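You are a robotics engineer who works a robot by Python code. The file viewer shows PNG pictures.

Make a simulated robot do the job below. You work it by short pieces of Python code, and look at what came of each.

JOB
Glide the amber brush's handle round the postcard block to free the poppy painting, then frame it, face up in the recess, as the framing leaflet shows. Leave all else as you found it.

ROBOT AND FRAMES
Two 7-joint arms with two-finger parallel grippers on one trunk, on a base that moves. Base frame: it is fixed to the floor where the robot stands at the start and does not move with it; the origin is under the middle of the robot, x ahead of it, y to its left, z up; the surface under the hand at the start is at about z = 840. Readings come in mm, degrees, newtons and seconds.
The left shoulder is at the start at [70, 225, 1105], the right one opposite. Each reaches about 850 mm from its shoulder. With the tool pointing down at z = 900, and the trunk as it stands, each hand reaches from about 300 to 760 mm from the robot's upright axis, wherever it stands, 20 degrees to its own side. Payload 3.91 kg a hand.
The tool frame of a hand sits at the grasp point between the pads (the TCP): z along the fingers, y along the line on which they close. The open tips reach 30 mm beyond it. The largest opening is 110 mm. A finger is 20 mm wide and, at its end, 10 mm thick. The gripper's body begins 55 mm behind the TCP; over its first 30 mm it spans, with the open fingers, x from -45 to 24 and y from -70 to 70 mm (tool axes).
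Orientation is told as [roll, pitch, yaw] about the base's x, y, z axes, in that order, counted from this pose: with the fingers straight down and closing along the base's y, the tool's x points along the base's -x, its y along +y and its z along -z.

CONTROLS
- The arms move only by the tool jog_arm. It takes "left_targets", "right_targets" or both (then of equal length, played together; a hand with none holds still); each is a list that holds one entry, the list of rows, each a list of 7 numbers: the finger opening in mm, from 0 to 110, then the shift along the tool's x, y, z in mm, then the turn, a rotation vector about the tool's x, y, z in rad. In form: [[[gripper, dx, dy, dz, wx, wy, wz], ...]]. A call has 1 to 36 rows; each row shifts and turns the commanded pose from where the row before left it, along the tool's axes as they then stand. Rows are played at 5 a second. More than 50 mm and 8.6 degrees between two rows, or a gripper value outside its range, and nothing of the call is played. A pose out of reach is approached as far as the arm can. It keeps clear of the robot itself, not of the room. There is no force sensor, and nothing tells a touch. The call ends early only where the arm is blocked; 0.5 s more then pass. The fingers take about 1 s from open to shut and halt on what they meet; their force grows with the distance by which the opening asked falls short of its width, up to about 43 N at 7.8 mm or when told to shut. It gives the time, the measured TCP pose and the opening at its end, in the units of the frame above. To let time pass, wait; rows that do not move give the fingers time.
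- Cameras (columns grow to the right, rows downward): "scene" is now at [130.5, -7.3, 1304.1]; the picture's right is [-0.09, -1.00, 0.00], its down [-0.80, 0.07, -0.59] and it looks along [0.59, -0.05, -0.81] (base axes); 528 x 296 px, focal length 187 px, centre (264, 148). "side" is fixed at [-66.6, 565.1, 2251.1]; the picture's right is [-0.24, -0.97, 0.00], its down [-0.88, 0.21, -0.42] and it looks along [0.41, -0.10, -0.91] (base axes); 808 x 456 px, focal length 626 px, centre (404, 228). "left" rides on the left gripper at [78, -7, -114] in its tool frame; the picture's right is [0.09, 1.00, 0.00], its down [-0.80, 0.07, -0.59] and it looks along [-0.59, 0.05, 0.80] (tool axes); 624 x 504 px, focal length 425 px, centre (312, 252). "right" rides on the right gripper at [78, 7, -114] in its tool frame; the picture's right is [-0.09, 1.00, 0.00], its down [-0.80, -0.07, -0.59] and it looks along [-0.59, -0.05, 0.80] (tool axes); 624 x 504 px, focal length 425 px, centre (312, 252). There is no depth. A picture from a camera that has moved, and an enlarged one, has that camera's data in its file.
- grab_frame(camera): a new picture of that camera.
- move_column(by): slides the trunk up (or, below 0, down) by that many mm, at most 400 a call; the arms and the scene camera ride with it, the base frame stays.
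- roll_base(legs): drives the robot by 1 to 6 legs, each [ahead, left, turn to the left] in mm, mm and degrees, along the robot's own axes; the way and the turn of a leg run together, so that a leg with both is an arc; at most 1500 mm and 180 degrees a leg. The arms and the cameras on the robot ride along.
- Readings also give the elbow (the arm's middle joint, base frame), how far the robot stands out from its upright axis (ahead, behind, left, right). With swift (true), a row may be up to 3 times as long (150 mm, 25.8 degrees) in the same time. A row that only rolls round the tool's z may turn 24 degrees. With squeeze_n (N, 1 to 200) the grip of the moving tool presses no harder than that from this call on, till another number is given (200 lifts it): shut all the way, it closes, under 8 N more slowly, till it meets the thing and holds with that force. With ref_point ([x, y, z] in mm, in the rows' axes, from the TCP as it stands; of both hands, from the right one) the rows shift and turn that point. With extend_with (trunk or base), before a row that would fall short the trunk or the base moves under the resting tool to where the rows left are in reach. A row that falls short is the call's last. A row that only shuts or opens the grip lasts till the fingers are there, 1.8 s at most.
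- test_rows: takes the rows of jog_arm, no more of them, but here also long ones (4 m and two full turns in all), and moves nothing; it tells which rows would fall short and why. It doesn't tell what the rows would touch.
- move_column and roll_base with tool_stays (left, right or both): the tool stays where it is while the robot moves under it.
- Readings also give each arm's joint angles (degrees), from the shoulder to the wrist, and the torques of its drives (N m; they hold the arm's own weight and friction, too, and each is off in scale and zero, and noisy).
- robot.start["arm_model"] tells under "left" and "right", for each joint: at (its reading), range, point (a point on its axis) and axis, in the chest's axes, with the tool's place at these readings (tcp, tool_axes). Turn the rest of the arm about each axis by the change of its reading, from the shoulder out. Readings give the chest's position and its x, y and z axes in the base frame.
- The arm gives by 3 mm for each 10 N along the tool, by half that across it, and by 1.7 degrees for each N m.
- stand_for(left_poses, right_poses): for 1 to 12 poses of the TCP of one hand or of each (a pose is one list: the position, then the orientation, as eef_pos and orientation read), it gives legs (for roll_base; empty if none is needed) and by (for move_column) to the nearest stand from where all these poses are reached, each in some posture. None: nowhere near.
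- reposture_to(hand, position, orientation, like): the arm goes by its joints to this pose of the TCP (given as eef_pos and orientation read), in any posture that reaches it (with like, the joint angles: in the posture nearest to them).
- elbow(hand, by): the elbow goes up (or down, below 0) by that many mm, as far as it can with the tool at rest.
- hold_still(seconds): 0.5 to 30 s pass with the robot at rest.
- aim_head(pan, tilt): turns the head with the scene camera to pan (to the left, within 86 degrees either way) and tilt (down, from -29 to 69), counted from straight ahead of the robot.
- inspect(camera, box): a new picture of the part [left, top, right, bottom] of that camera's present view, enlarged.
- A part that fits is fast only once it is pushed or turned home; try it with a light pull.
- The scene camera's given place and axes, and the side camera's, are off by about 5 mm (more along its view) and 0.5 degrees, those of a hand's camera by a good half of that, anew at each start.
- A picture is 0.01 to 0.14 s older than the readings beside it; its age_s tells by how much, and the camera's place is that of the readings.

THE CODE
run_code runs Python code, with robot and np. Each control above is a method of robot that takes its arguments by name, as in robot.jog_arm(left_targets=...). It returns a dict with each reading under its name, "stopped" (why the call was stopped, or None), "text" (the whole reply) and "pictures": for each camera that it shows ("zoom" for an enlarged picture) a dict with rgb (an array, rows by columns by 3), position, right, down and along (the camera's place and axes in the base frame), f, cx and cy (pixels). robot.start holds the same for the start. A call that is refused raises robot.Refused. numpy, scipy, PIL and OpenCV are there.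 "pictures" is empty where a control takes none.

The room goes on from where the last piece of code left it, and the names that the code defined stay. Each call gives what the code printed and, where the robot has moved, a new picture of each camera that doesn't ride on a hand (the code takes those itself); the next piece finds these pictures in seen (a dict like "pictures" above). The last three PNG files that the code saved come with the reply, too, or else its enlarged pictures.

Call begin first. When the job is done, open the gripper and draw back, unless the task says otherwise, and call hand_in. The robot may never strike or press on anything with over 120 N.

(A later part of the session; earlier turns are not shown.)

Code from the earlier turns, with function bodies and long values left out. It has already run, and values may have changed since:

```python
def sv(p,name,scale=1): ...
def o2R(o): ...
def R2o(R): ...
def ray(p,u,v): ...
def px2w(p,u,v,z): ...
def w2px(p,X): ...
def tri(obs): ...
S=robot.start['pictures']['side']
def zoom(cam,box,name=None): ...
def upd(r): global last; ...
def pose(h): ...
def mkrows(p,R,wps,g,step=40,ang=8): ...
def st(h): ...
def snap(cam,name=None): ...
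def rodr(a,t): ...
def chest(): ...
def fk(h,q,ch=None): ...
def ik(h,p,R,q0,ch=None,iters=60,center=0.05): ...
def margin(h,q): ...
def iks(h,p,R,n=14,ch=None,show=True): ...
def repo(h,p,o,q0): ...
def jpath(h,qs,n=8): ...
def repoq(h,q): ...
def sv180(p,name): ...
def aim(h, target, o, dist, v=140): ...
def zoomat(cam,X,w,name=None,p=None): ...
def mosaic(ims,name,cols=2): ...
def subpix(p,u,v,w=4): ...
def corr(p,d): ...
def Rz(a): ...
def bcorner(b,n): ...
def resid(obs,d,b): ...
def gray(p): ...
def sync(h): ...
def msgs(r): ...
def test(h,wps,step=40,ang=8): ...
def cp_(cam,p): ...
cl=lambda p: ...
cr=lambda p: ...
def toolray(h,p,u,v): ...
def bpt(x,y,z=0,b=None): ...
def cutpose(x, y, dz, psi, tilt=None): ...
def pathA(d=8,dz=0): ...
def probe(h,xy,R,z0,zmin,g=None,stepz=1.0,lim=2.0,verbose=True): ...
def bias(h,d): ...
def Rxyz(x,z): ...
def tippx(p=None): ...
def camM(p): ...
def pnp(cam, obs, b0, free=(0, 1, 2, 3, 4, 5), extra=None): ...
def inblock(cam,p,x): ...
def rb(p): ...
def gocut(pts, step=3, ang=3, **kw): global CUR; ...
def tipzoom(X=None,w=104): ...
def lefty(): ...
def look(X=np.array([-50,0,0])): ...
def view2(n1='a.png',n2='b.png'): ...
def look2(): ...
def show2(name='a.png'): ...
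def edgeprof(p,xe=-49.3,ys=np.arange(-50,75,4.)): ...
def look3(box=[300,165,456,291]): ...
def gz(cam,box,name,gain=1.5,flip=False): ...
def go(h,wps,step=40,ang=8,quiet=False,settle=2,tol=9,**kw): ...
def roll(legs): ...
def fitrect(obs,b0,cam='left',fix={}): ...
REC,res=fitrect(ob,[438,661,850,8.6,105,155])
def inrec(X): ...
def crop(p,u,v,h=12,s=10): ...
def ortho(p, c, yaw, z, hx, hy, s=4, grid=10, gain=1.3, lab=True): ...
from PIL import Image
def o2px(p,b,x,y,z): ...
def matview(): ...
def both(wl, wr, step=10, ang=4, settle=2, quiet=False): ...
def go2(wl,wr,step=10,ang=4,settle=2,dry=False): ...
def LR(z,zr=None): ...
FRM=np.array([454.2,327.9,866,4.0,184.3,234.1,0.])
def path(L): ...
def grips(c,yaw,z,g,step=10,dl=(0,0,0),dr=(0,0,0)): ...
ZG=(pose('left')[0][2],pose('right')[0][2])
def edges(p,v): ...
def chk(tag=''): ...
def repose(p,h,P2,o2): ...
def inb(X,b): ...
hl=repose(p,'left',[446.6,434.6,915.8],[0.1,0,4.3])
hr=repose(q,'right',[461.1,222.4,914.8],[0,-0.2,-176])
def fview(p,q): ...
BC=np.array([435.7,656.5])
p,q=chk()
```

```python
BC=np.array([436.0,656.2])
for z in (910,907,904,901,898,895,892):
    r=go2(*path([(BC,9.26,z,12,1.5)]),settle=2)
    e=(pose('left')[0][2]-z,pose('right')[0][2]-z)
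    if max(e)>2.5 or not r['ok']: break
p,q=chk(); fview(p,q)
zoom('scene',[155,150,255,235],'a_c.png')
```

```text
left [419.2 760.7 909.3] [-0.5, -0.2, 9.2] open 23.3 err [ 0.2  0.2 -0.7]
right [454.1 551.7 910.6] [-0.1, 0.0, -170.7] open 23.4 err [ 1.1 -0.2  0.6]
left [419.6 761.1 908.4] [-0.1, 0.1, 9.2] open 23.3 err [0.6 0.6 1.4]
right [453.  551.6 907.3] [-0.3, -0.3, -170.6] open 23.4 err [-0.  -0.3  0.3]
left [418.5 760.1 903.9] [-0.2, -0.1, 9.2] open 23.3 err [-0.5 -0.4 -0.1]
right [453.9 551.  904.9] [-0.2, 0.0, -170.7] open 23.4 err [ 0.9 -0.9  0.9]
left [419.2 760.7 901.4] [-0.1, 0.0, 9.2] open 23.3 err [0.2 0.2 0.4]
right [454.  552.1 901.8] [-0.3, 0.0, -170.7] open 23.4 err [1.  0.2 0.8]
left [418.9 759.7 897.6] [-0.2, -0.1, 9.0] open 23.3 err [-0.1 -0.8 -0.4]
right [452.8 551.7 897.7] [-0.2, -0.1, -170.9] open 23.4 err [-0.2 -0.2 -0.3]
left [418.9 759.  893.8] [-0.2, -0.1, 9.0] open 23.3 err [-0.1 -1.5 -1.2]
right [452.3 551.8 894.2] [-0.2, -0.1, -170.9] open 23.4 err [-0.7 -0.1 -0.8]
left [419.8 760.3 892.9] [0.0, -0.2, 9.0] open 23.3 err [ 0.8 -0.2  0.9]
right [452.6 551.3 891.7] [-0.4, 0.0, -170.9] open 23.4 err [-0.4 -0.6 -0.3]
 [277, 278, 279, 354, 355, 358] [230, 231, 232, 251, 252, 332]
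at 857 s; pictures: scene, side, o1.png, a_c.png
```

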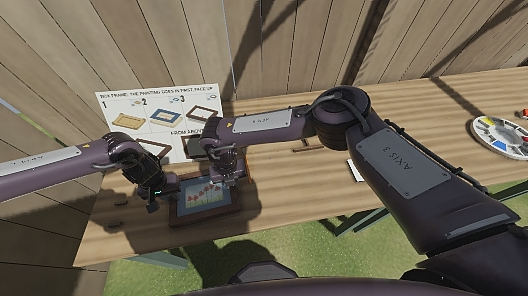

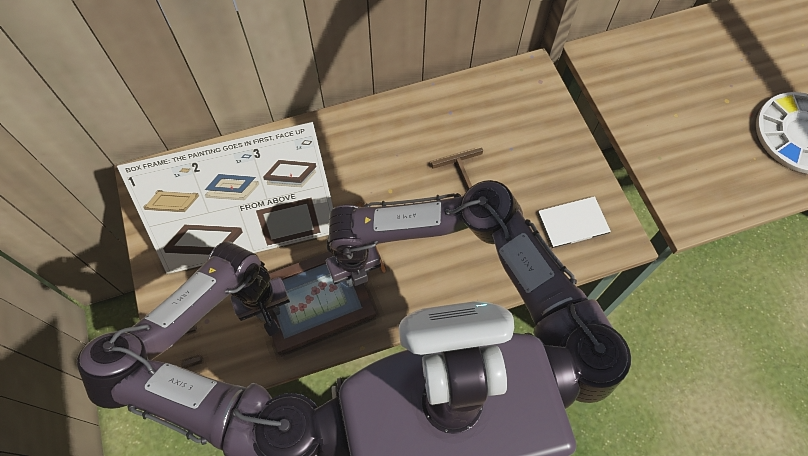

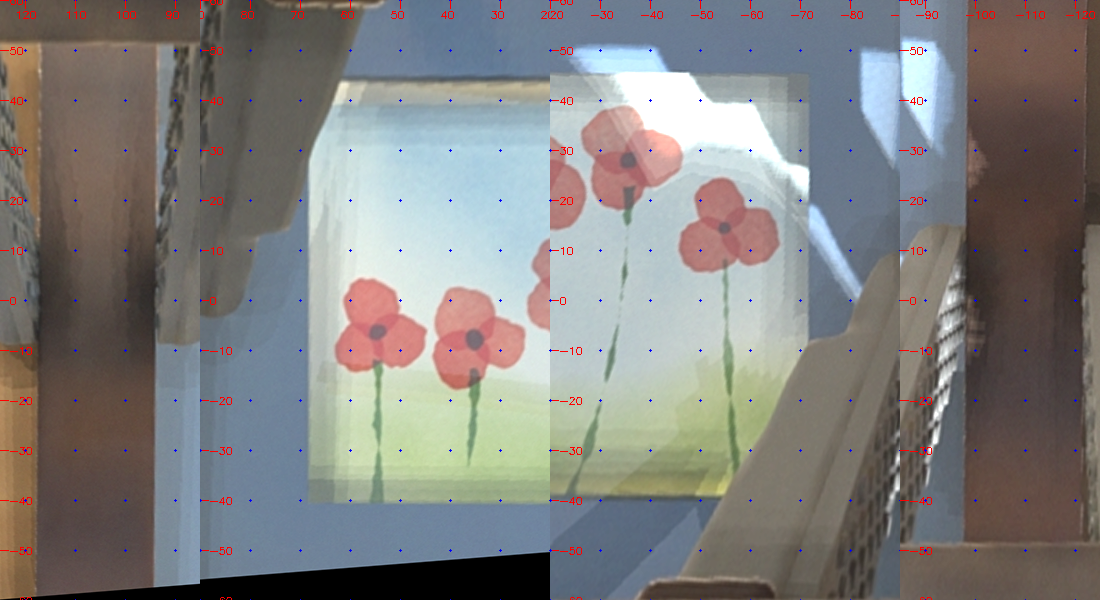

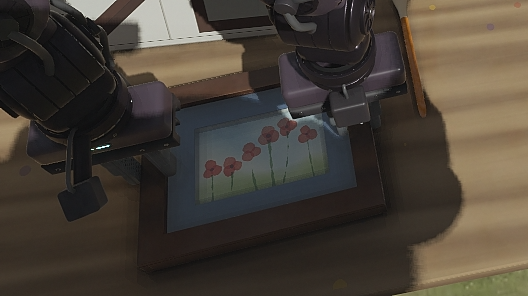

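```python
for z in (890,888,886,884):
    r=go2(*path([(BC,9.26,z,12,1.0)]),settle=2)
    e=(pose('left')[0][2]-z,pose('right')[0][2]-z)
    if max(e)>7 or not r['ok']: break
p,q=chk(); print(ZG)
zoom('scene',[160,195,250,235],'a_c.png')
```

```text
left [419.8 760.3 892.9] [0.1, -0.2, 9.0] open 23.3 err [ 0.8 -0.2  2.9]
right [452.6 551.2 891.4] [-0.5, 0.0, -170.9] open 23.4 err [-0.4 -0.7  1.4]
left [419.8 760.3 892.9] [0.0, -0.1, 9.0] open 23.3 err [ 0.8 -0.2  4.9]
right [452.7 551.3 891.4] [-0.4, 0.0, -170.9] open 23.4 err [-0.3 -0.6  3.4]
left [419.8 760.3 892.9] [0.0, -0.1, 9.0] open 23.3 err [ 0.8 -0.2  6.9]
right [452.7 551.3 891.4] [-0.4, -0.1, -170.9] open 23.4 err [-0.3 -0.6  5.4]
left [419.8 760.3 892.8] [0.0, -0.1, 9.0] open 23.3 err [ 0.8 -0.2  8.8]
right [452.8 551.3 891.4] [-0.4, -0.1, -170.9] open 23.4 err [-0.2 -0.6  7.4]
 [277, 278, 279, 354, 355, 370] [230, 231, 232, 234, 251, 332]
(np.float64(891.2), np.float64(890.3))
at 861 s; pictures: scene, side, a_c.png
```

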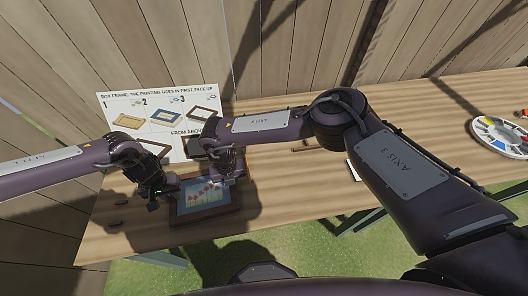

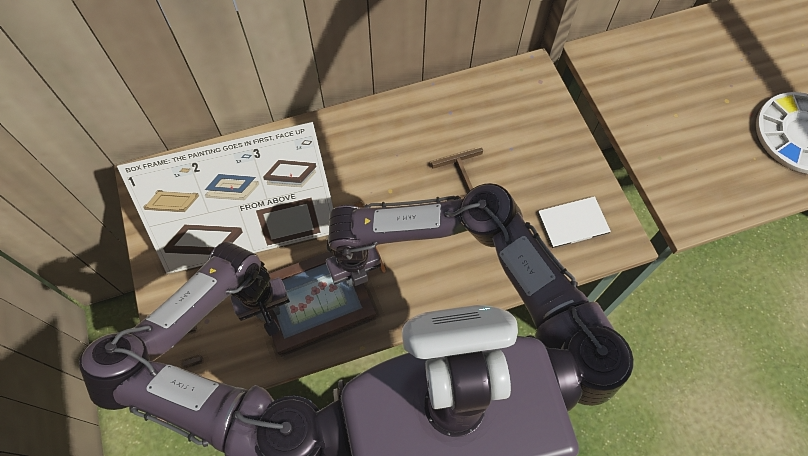

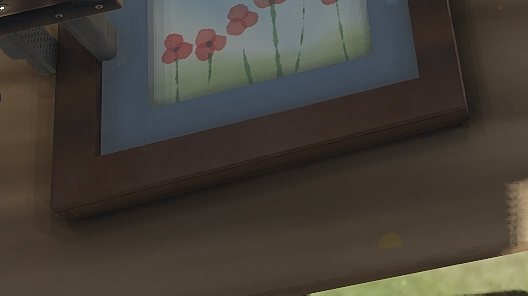

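```python
p0,q0=p,q
r=go2(*path([(BC,9.26,892,12,2)]),settle=1)
r=go2(*path([(BC,9.26,900,12,1.5)]),settle=3)
p,q=chk()
g=lambda a:np.clip(a['rgb'][:290]*1.5,0,255).astype(np.uint8)
mosaic([g(p0),g(q0),g(p),g(q)],'o1.png',2)
zoom('scene',[160,195,250,235],'a_c.png')
```

```text
left [420.1 760.7 892.9] [0.0, -0.3, 9.2] open 23.3 err [1.1 0.2 0.9]
right [454.  551.1 894. ] [-0.4, 0.0, -170.7] open 23.4 err [ 1.  -0.8  2. ]
left [419.2 760.2 899.6] [-0.4, -0.2, 9.1] open 23.3 err [ 0.2 -0.3 -0.4]
right [453.2 551.7 899.2] [0.1, -0.1, -170.8] open 23.4 err [ 0.2 -0.2 -0.8]
 [277, 278, 279, 354, 355, 370] [230, 231, 232, 233, 251, 332]
at 864 s; pictures: scene, side, o1.png, a_c.png
```

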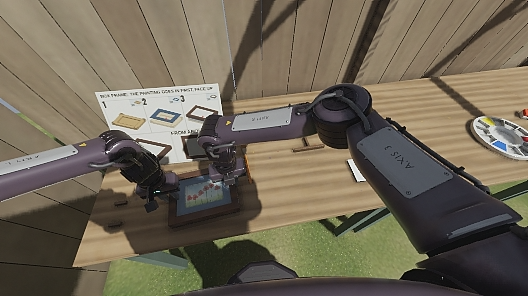

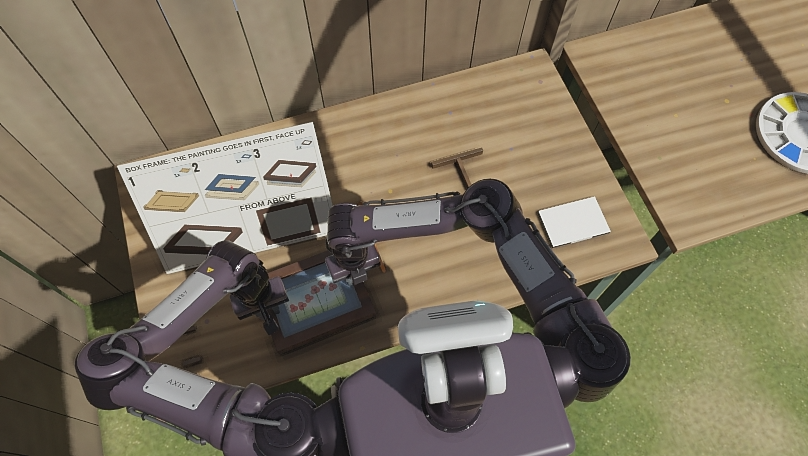

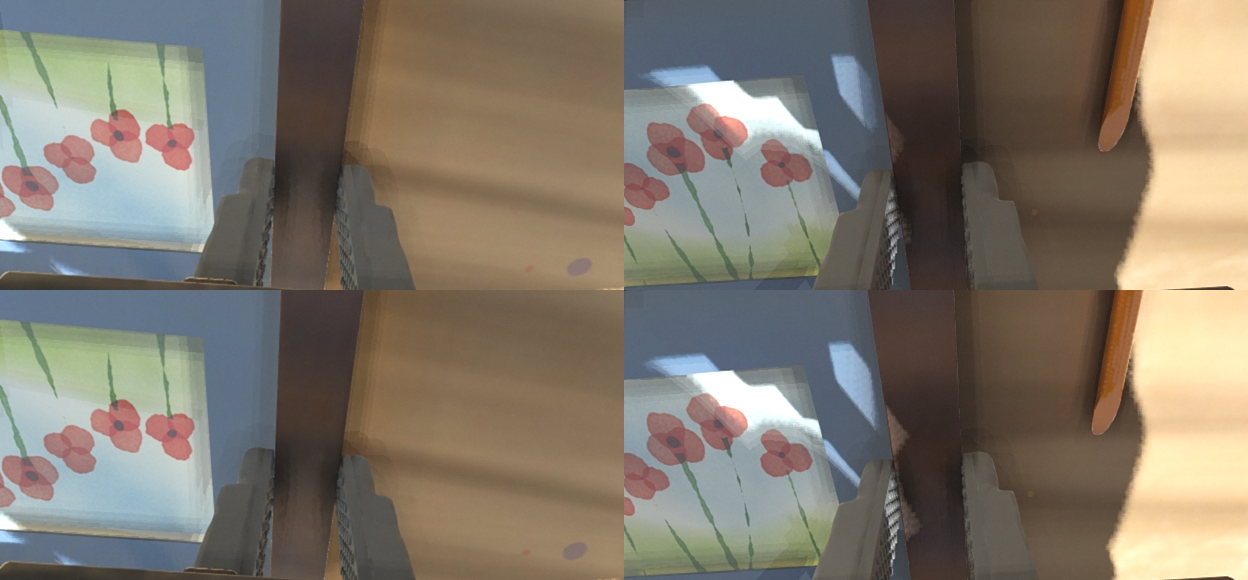

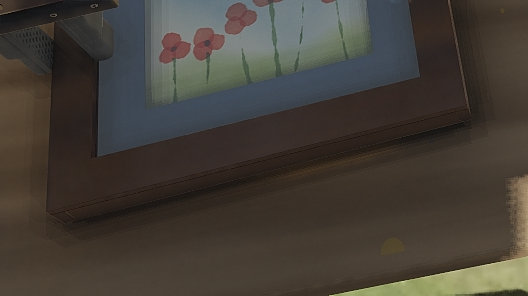

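```python
r=go2(*path([(BC,9.26,893,12,1.5),(BC,9.26,890.5,12,1.0)]),settle=3)
r=go2(*path([(BC,9.26,891.5,40,1.0)]),settle=6)
r=go2(*path([(BC,9.26,905,40,4),(BC,9.26,960,60,15)]),settle=1)
r=go('right',[([450,440,1020],[0,0,150],110,25),([440,300,1040],[0,0,90],110,30)])
r=go('left',[([385,690,1020],[0,0,5],110,25)])
p=cl(snap('left','a_l.png'))
Image.fromarray(ortho(p,REC,REC[3],867,(-100,100),(-125,125),4,grid=0)).save('o1.png')
```

```text
left [420.4 760.4 893.4] [0.1, -0.2, 9.1] open 23.3 err [ 1.4 -0.1  2.9]
right [453.5 551.  893.3] [-0.5, 0.0, -170.8] open 23.4 err [ 0.5 -0.9  2.8]
left [419.2 760.5 891.9] [0.0, -0.1, 9.1] open 40.2 err [ 0.2 -0.   0.4]
right [453.7 551.5 893.5] [0.3, -0.2, -170.8] open 40.1 err [ 0.7 -0.4  2. ]
left [419.2 761.1 959.1] [-0.2, -0.1, 9.2] open 60.4 err [ 0.2  0.6 -0.9]
right [453.7 551.8 960.4] [0.3, -0.2, -170.8] open 60.5 err [ 0.7 -0.1  0.4]
right t 873.4 pos [440.9, 300.0, 1040.8] ori [-0.1, -0.2, 90.2] open 109.5 q [110.1, 40.4, -116.6, 112.3, -71.8, 8.8, 69.5] stopped None
   err [0.9 0.  0.8] [ 0.2 -0.1  0.2] OK
left t 874.9 pos [385.2, 690.0, 1019.7] ori [-0.3, -0.1, 5.1] open 109.9 q [100.2, 58.0, -108.9, 123.6, -78.2, -1.4, 159.9] stopped None
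   err [ 0.2  0.  -0.3] [-0.29 -0.13  0.1 ] OK
at 875 s; pictures: scene, side, a_l.png, o1.png
```

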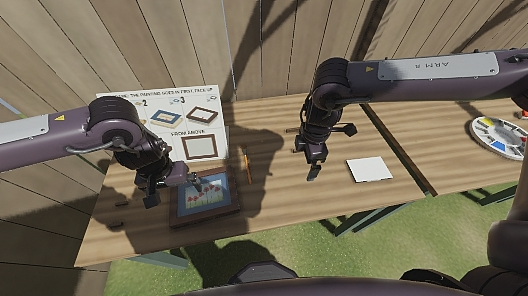

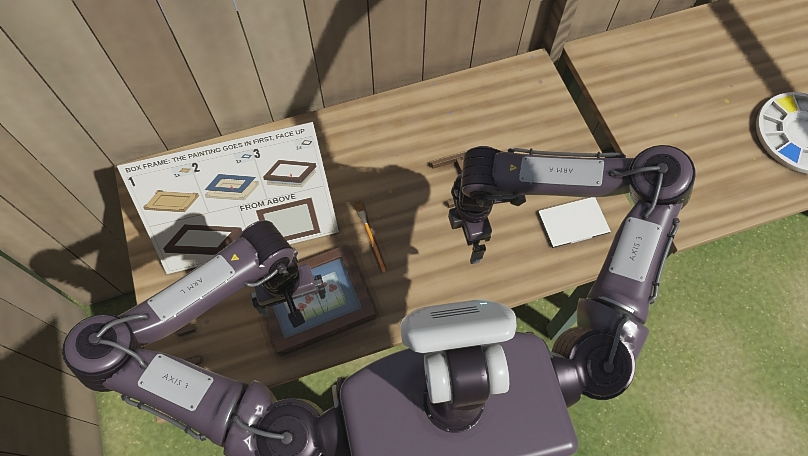

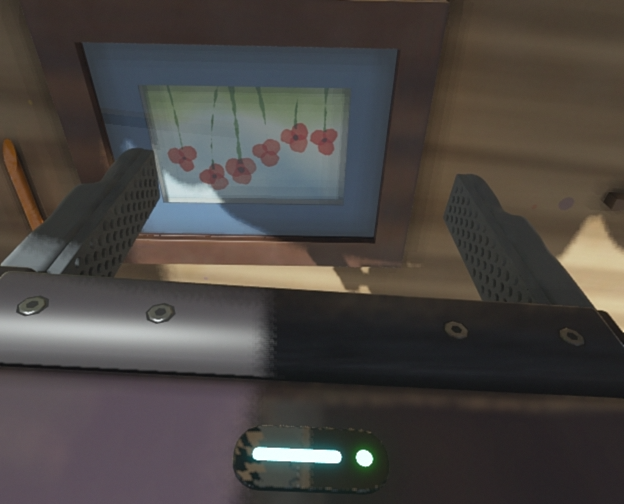

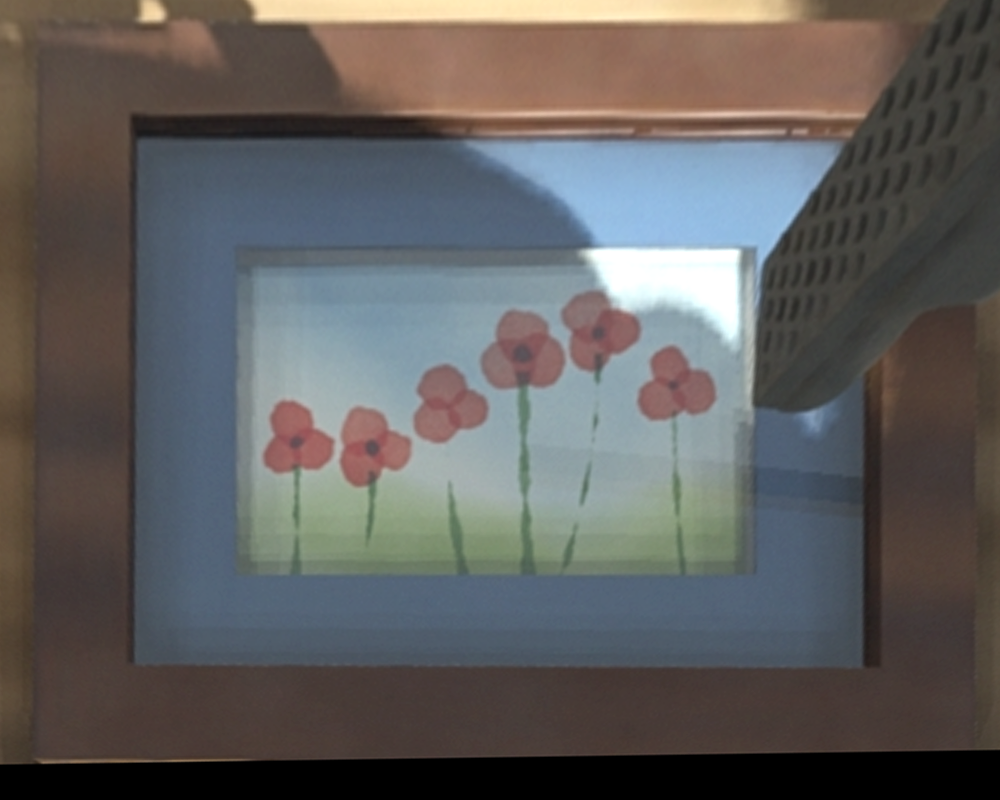

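```python
w=[([450,440,980],[0,-25,99.3],110,25),([460,470,905],[0,-48,99.3],110,15)]
if test('right',w): r=go('right',w)
q=cr(snap('right','a_r.png')); print(np.round(q['position'],1))
ims=[]
for sx in (-1,1):
    u,v=w2px(q,bpt(sx*80,-118,0,b=REC)); print(u,v)
    z=robot.inspect(camera='right',box=[int(u-55),int(v-45),int(u+55),int(v+45)])['pictures']['zoom']['rgb']
    ims.append(np.clip(z[::-1,::-1]*2.0,0,255).astype(np.uint8))
mosaic(ims,'o1.png',2)
```

```text
every row is in reach
right t 878.1 pos [460.5, 469.2, 906.4] ori [0.2, -48.0, 99.3] open 109.5 q [75.9, 33.8, -111.6, 87.3, -25.9, 24.3, 47.7] stopped None
   err [ 0.5 -0.8  1.4] [-0.02  0.13  0.15] OK
[472.9 338.8 924.2]
466.4675721393206 139.73799820707956
144.72564399417465 164.35482565718422
at 878 s; pictures: scene, side, a_r.png, o1.png
```

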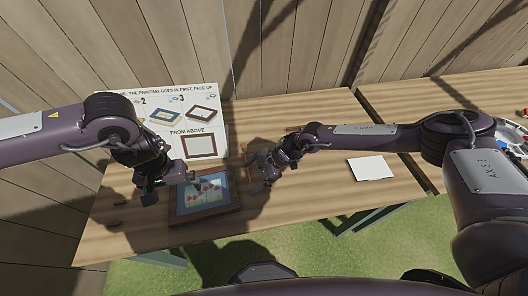

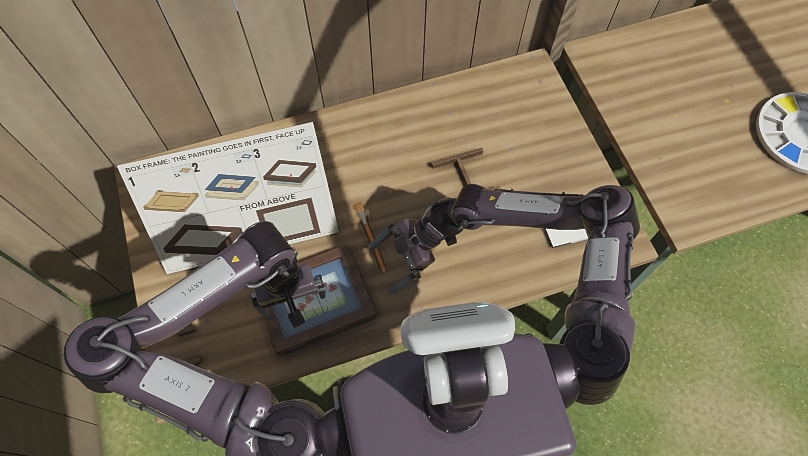

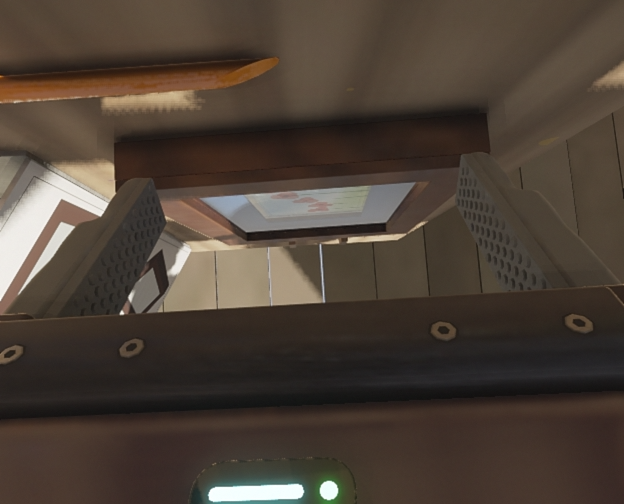

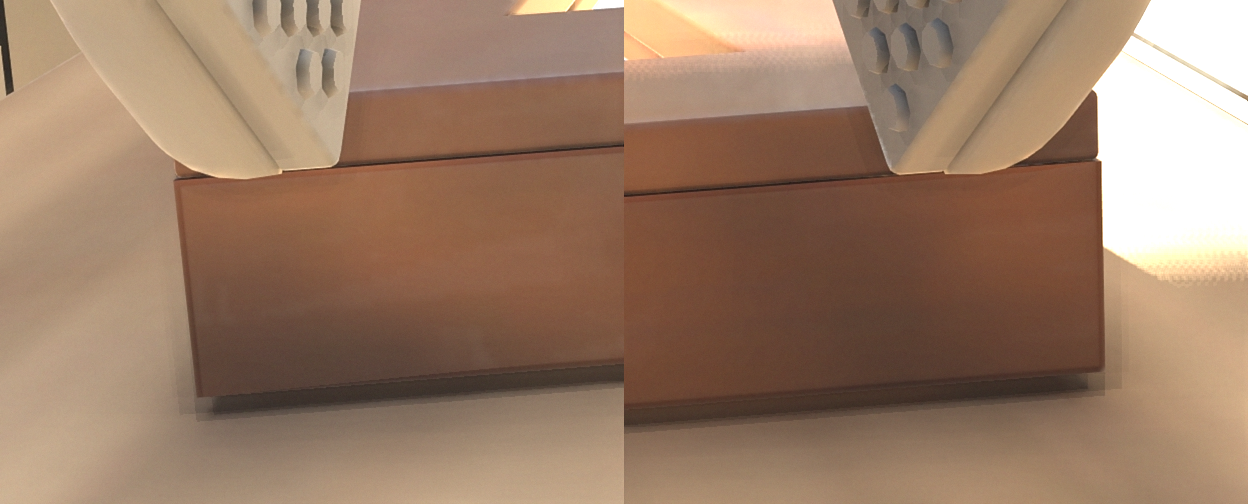

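```python
A=bpt(1.5,105,0,b=REC); B=bpt(1.5,-106,0,b=REC)
r=go('right',[([455,470,960],[0,-25,99.3],0,20),([B[0],B[1],950],[0,0,99.3],0,20),([B[0],B[1],915],[0,0,99.3],0,10)],settle=1)
r=go('left',[([A[0],A[1],960],[0,0,9.3],0,25),([A[0],A[1],915],[0,0,9.3],0,10)],settle=2)
r=go2(*LR(902),step=4)
for z in (897,894,891):
    r=go2(*LR(z),step=1.5,settle=3)
r=go2(*LR(905),step=4,settle=1)
r=go2(*LR(960),step=15,settle=1)
```

```text
right t 881.0 pos [452.3, 553.7, 915.0] ori [0.3, 0.1, 99.3] open 0.1 q [91.1, -9.3, -118.0, 71.6, -63.4, 9.6, 73.4] stopped None
   err [ 0.22 -0.02  0.  ] [-0.15  0.28 -0.  ] OK
left t 883.3 pos [418.0, 761.6, 915.3] ori [-0.3, -0.3, 9.1] open 0.1 q [89.9, 61.0, -116.5, 106.8, -63.9, -7.8, 143.3] stopped None
   err [-0.13 -0.38  0.3 ] [-0.25 -0.34 -0.2 ] OK
left [418.1 761.9 901.8] [-0.3, -0.3, 9.1] open 0.1 err [-0.  -0.1 -0.2]
right [451.4 553.9 903.3] [0.2, 0.1, 99.3] open 0.1 err [-0.7  0.2  1.3]
left [418.6 762.9 898.9] [-0.3, -0.3, 9.1] open 0.1 err [0.5 0.9 1.9]
right [452.7 553.5 899.1] [0.2, 0.1, 99.3] open 0.1 err [ 0.6 -0.2  2.1]
left [418.5 762.8 898.7] [-0.2, -0.5, 9.0] open 0.1 err [0.4 0.8 4.7]
right [452.7 553.4 899. ] [0.0, 0.1, 99.3] open 0.1 err [ 0.6 -0.3  5. ]
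left [418.6 762.8 898.7] [-0.2, -0.3, 9.2] open 0.1 err [0.5 0.8 7.7]
right [452.6 553.4 899. ] [-0.1, 0.1, 99.3] open 0.1 err [ 0.5 -0.3  8. ]
left [418.7 761.2 905.8] [-0.3, -0.3, 9.1] open 0.1 err [ 0.6 -0.8  0.8]
right [453.2 554.  906.2] [0.1, 0.2, 99.3] open 0.1 err [1.1 0.3 1.2]
left [419.7 762.8 961.4] [-0.3, -0.2, 9.1] open 0.1 err [1.6 0.8 1.4]
right [453.3 555.2 961.3] [0.1, 0.2, 99.3] open 0.1 err [1.2 1.5 1.3]
at 891 s; pictures: scene, side
```

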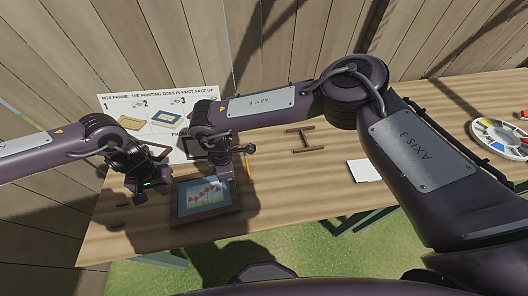

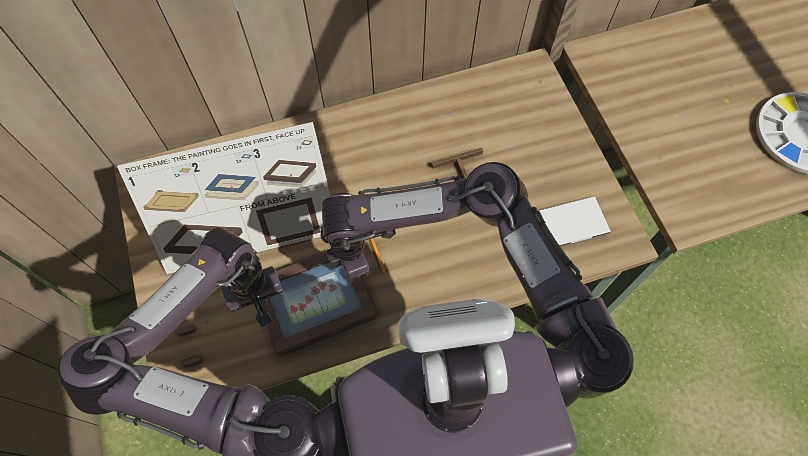

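```python
r=go('right',[([445,480,1030],[0,0,95],110,25),([400,250,1080],[0,0,60],110,35)])
r=go('left',[([400,790,1030],[0,0,0],110,25),([340,850,1080],[0,0,-20],110,30)])
r=robot.roll_base(legs=[[-150,0,0]]); upd(r); print(r['stopped'],r['robot x, y, heading']); sync('left'); sync('right')
robot.hold_still(seconds=2)
s=snap('side')
S_=S['rgb'] if isinstance(S,dict) else S
Image.fromarray(np.vstack([S_,s['rgb']])).save('o1.png')
zoom('side',[245,190,420,365],'a_s.png')
```

```text
right t 894.2 pos [399.5, 248.3, 1082.2] ori [0.1, 0.1, 60.1] open 110.0 q [122.9, 52.5, -121.7, 124.0, -75.3, 13.4, 97.6] stopped None
   err [-0.5 -1.7  2.2] [-0.04  0.14  0.1 ] OK
MSG ['left hand out of reach, approached as far as the arm can: row 7 (row 7: joint 3, 5 at its end (1 is at the shoulder); short by 11.0 mm and 2.0 degrees)']
left t 896.1 pos [360.6, 826.6, 1063.5] ori [-0.1, -0.2, -12.6] open 109.8 q [147.3, 80.4, -147.9, 124.3, -84.4, 5.8, 117.4] stopped None
   err [ 20.6 -23.4 -16.5] [-0.15 -0.16  7.4 ] NOT OK
None [-146.4, 467.4, 0.0]
at 900 s; pictures: scene, side, o1.png, a_s.png
```

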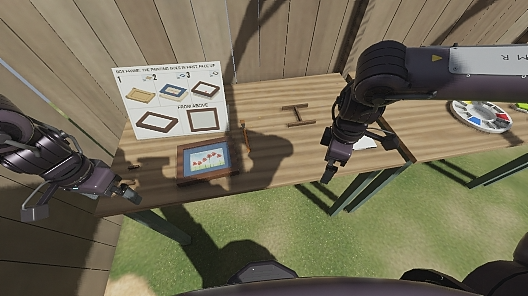

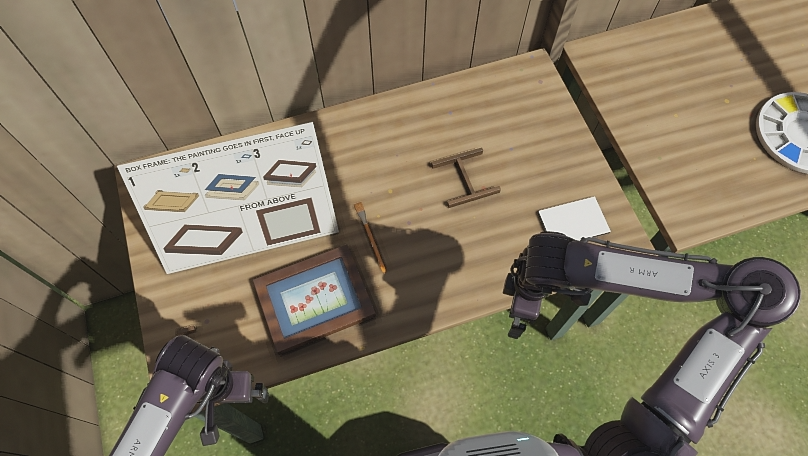

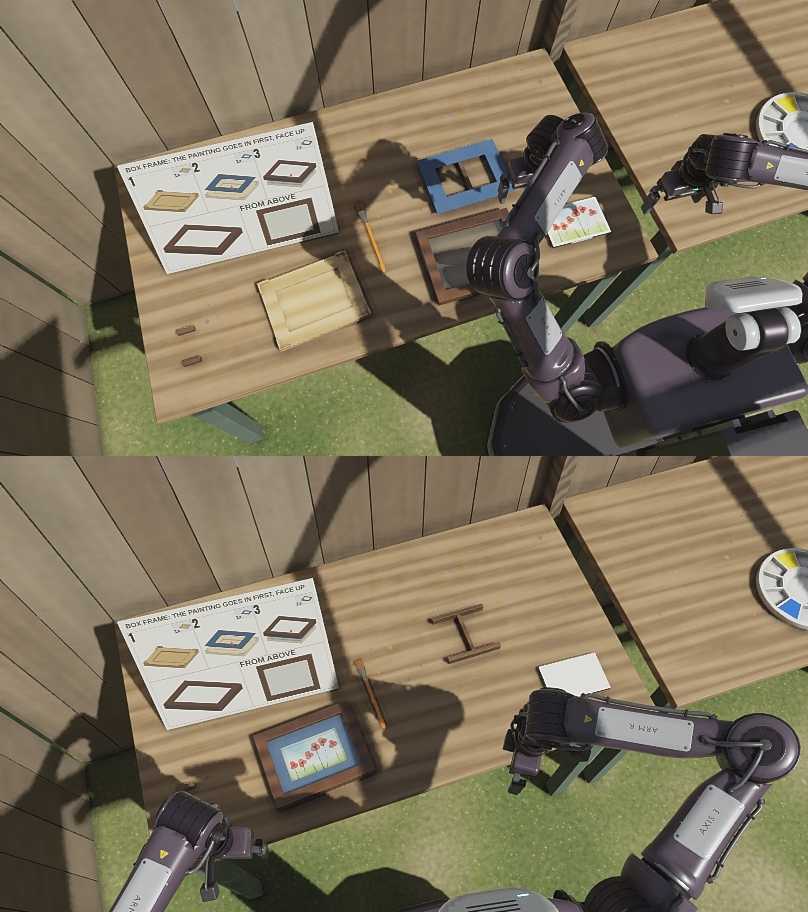

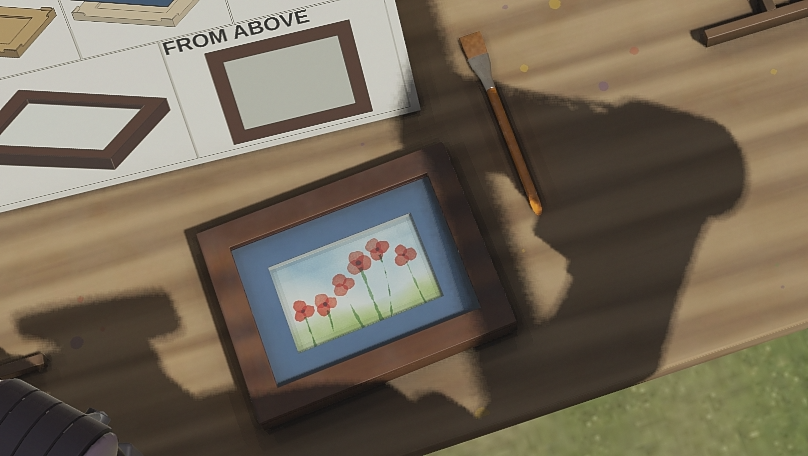

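Request:
hand_in()

```text
Handed in.
```

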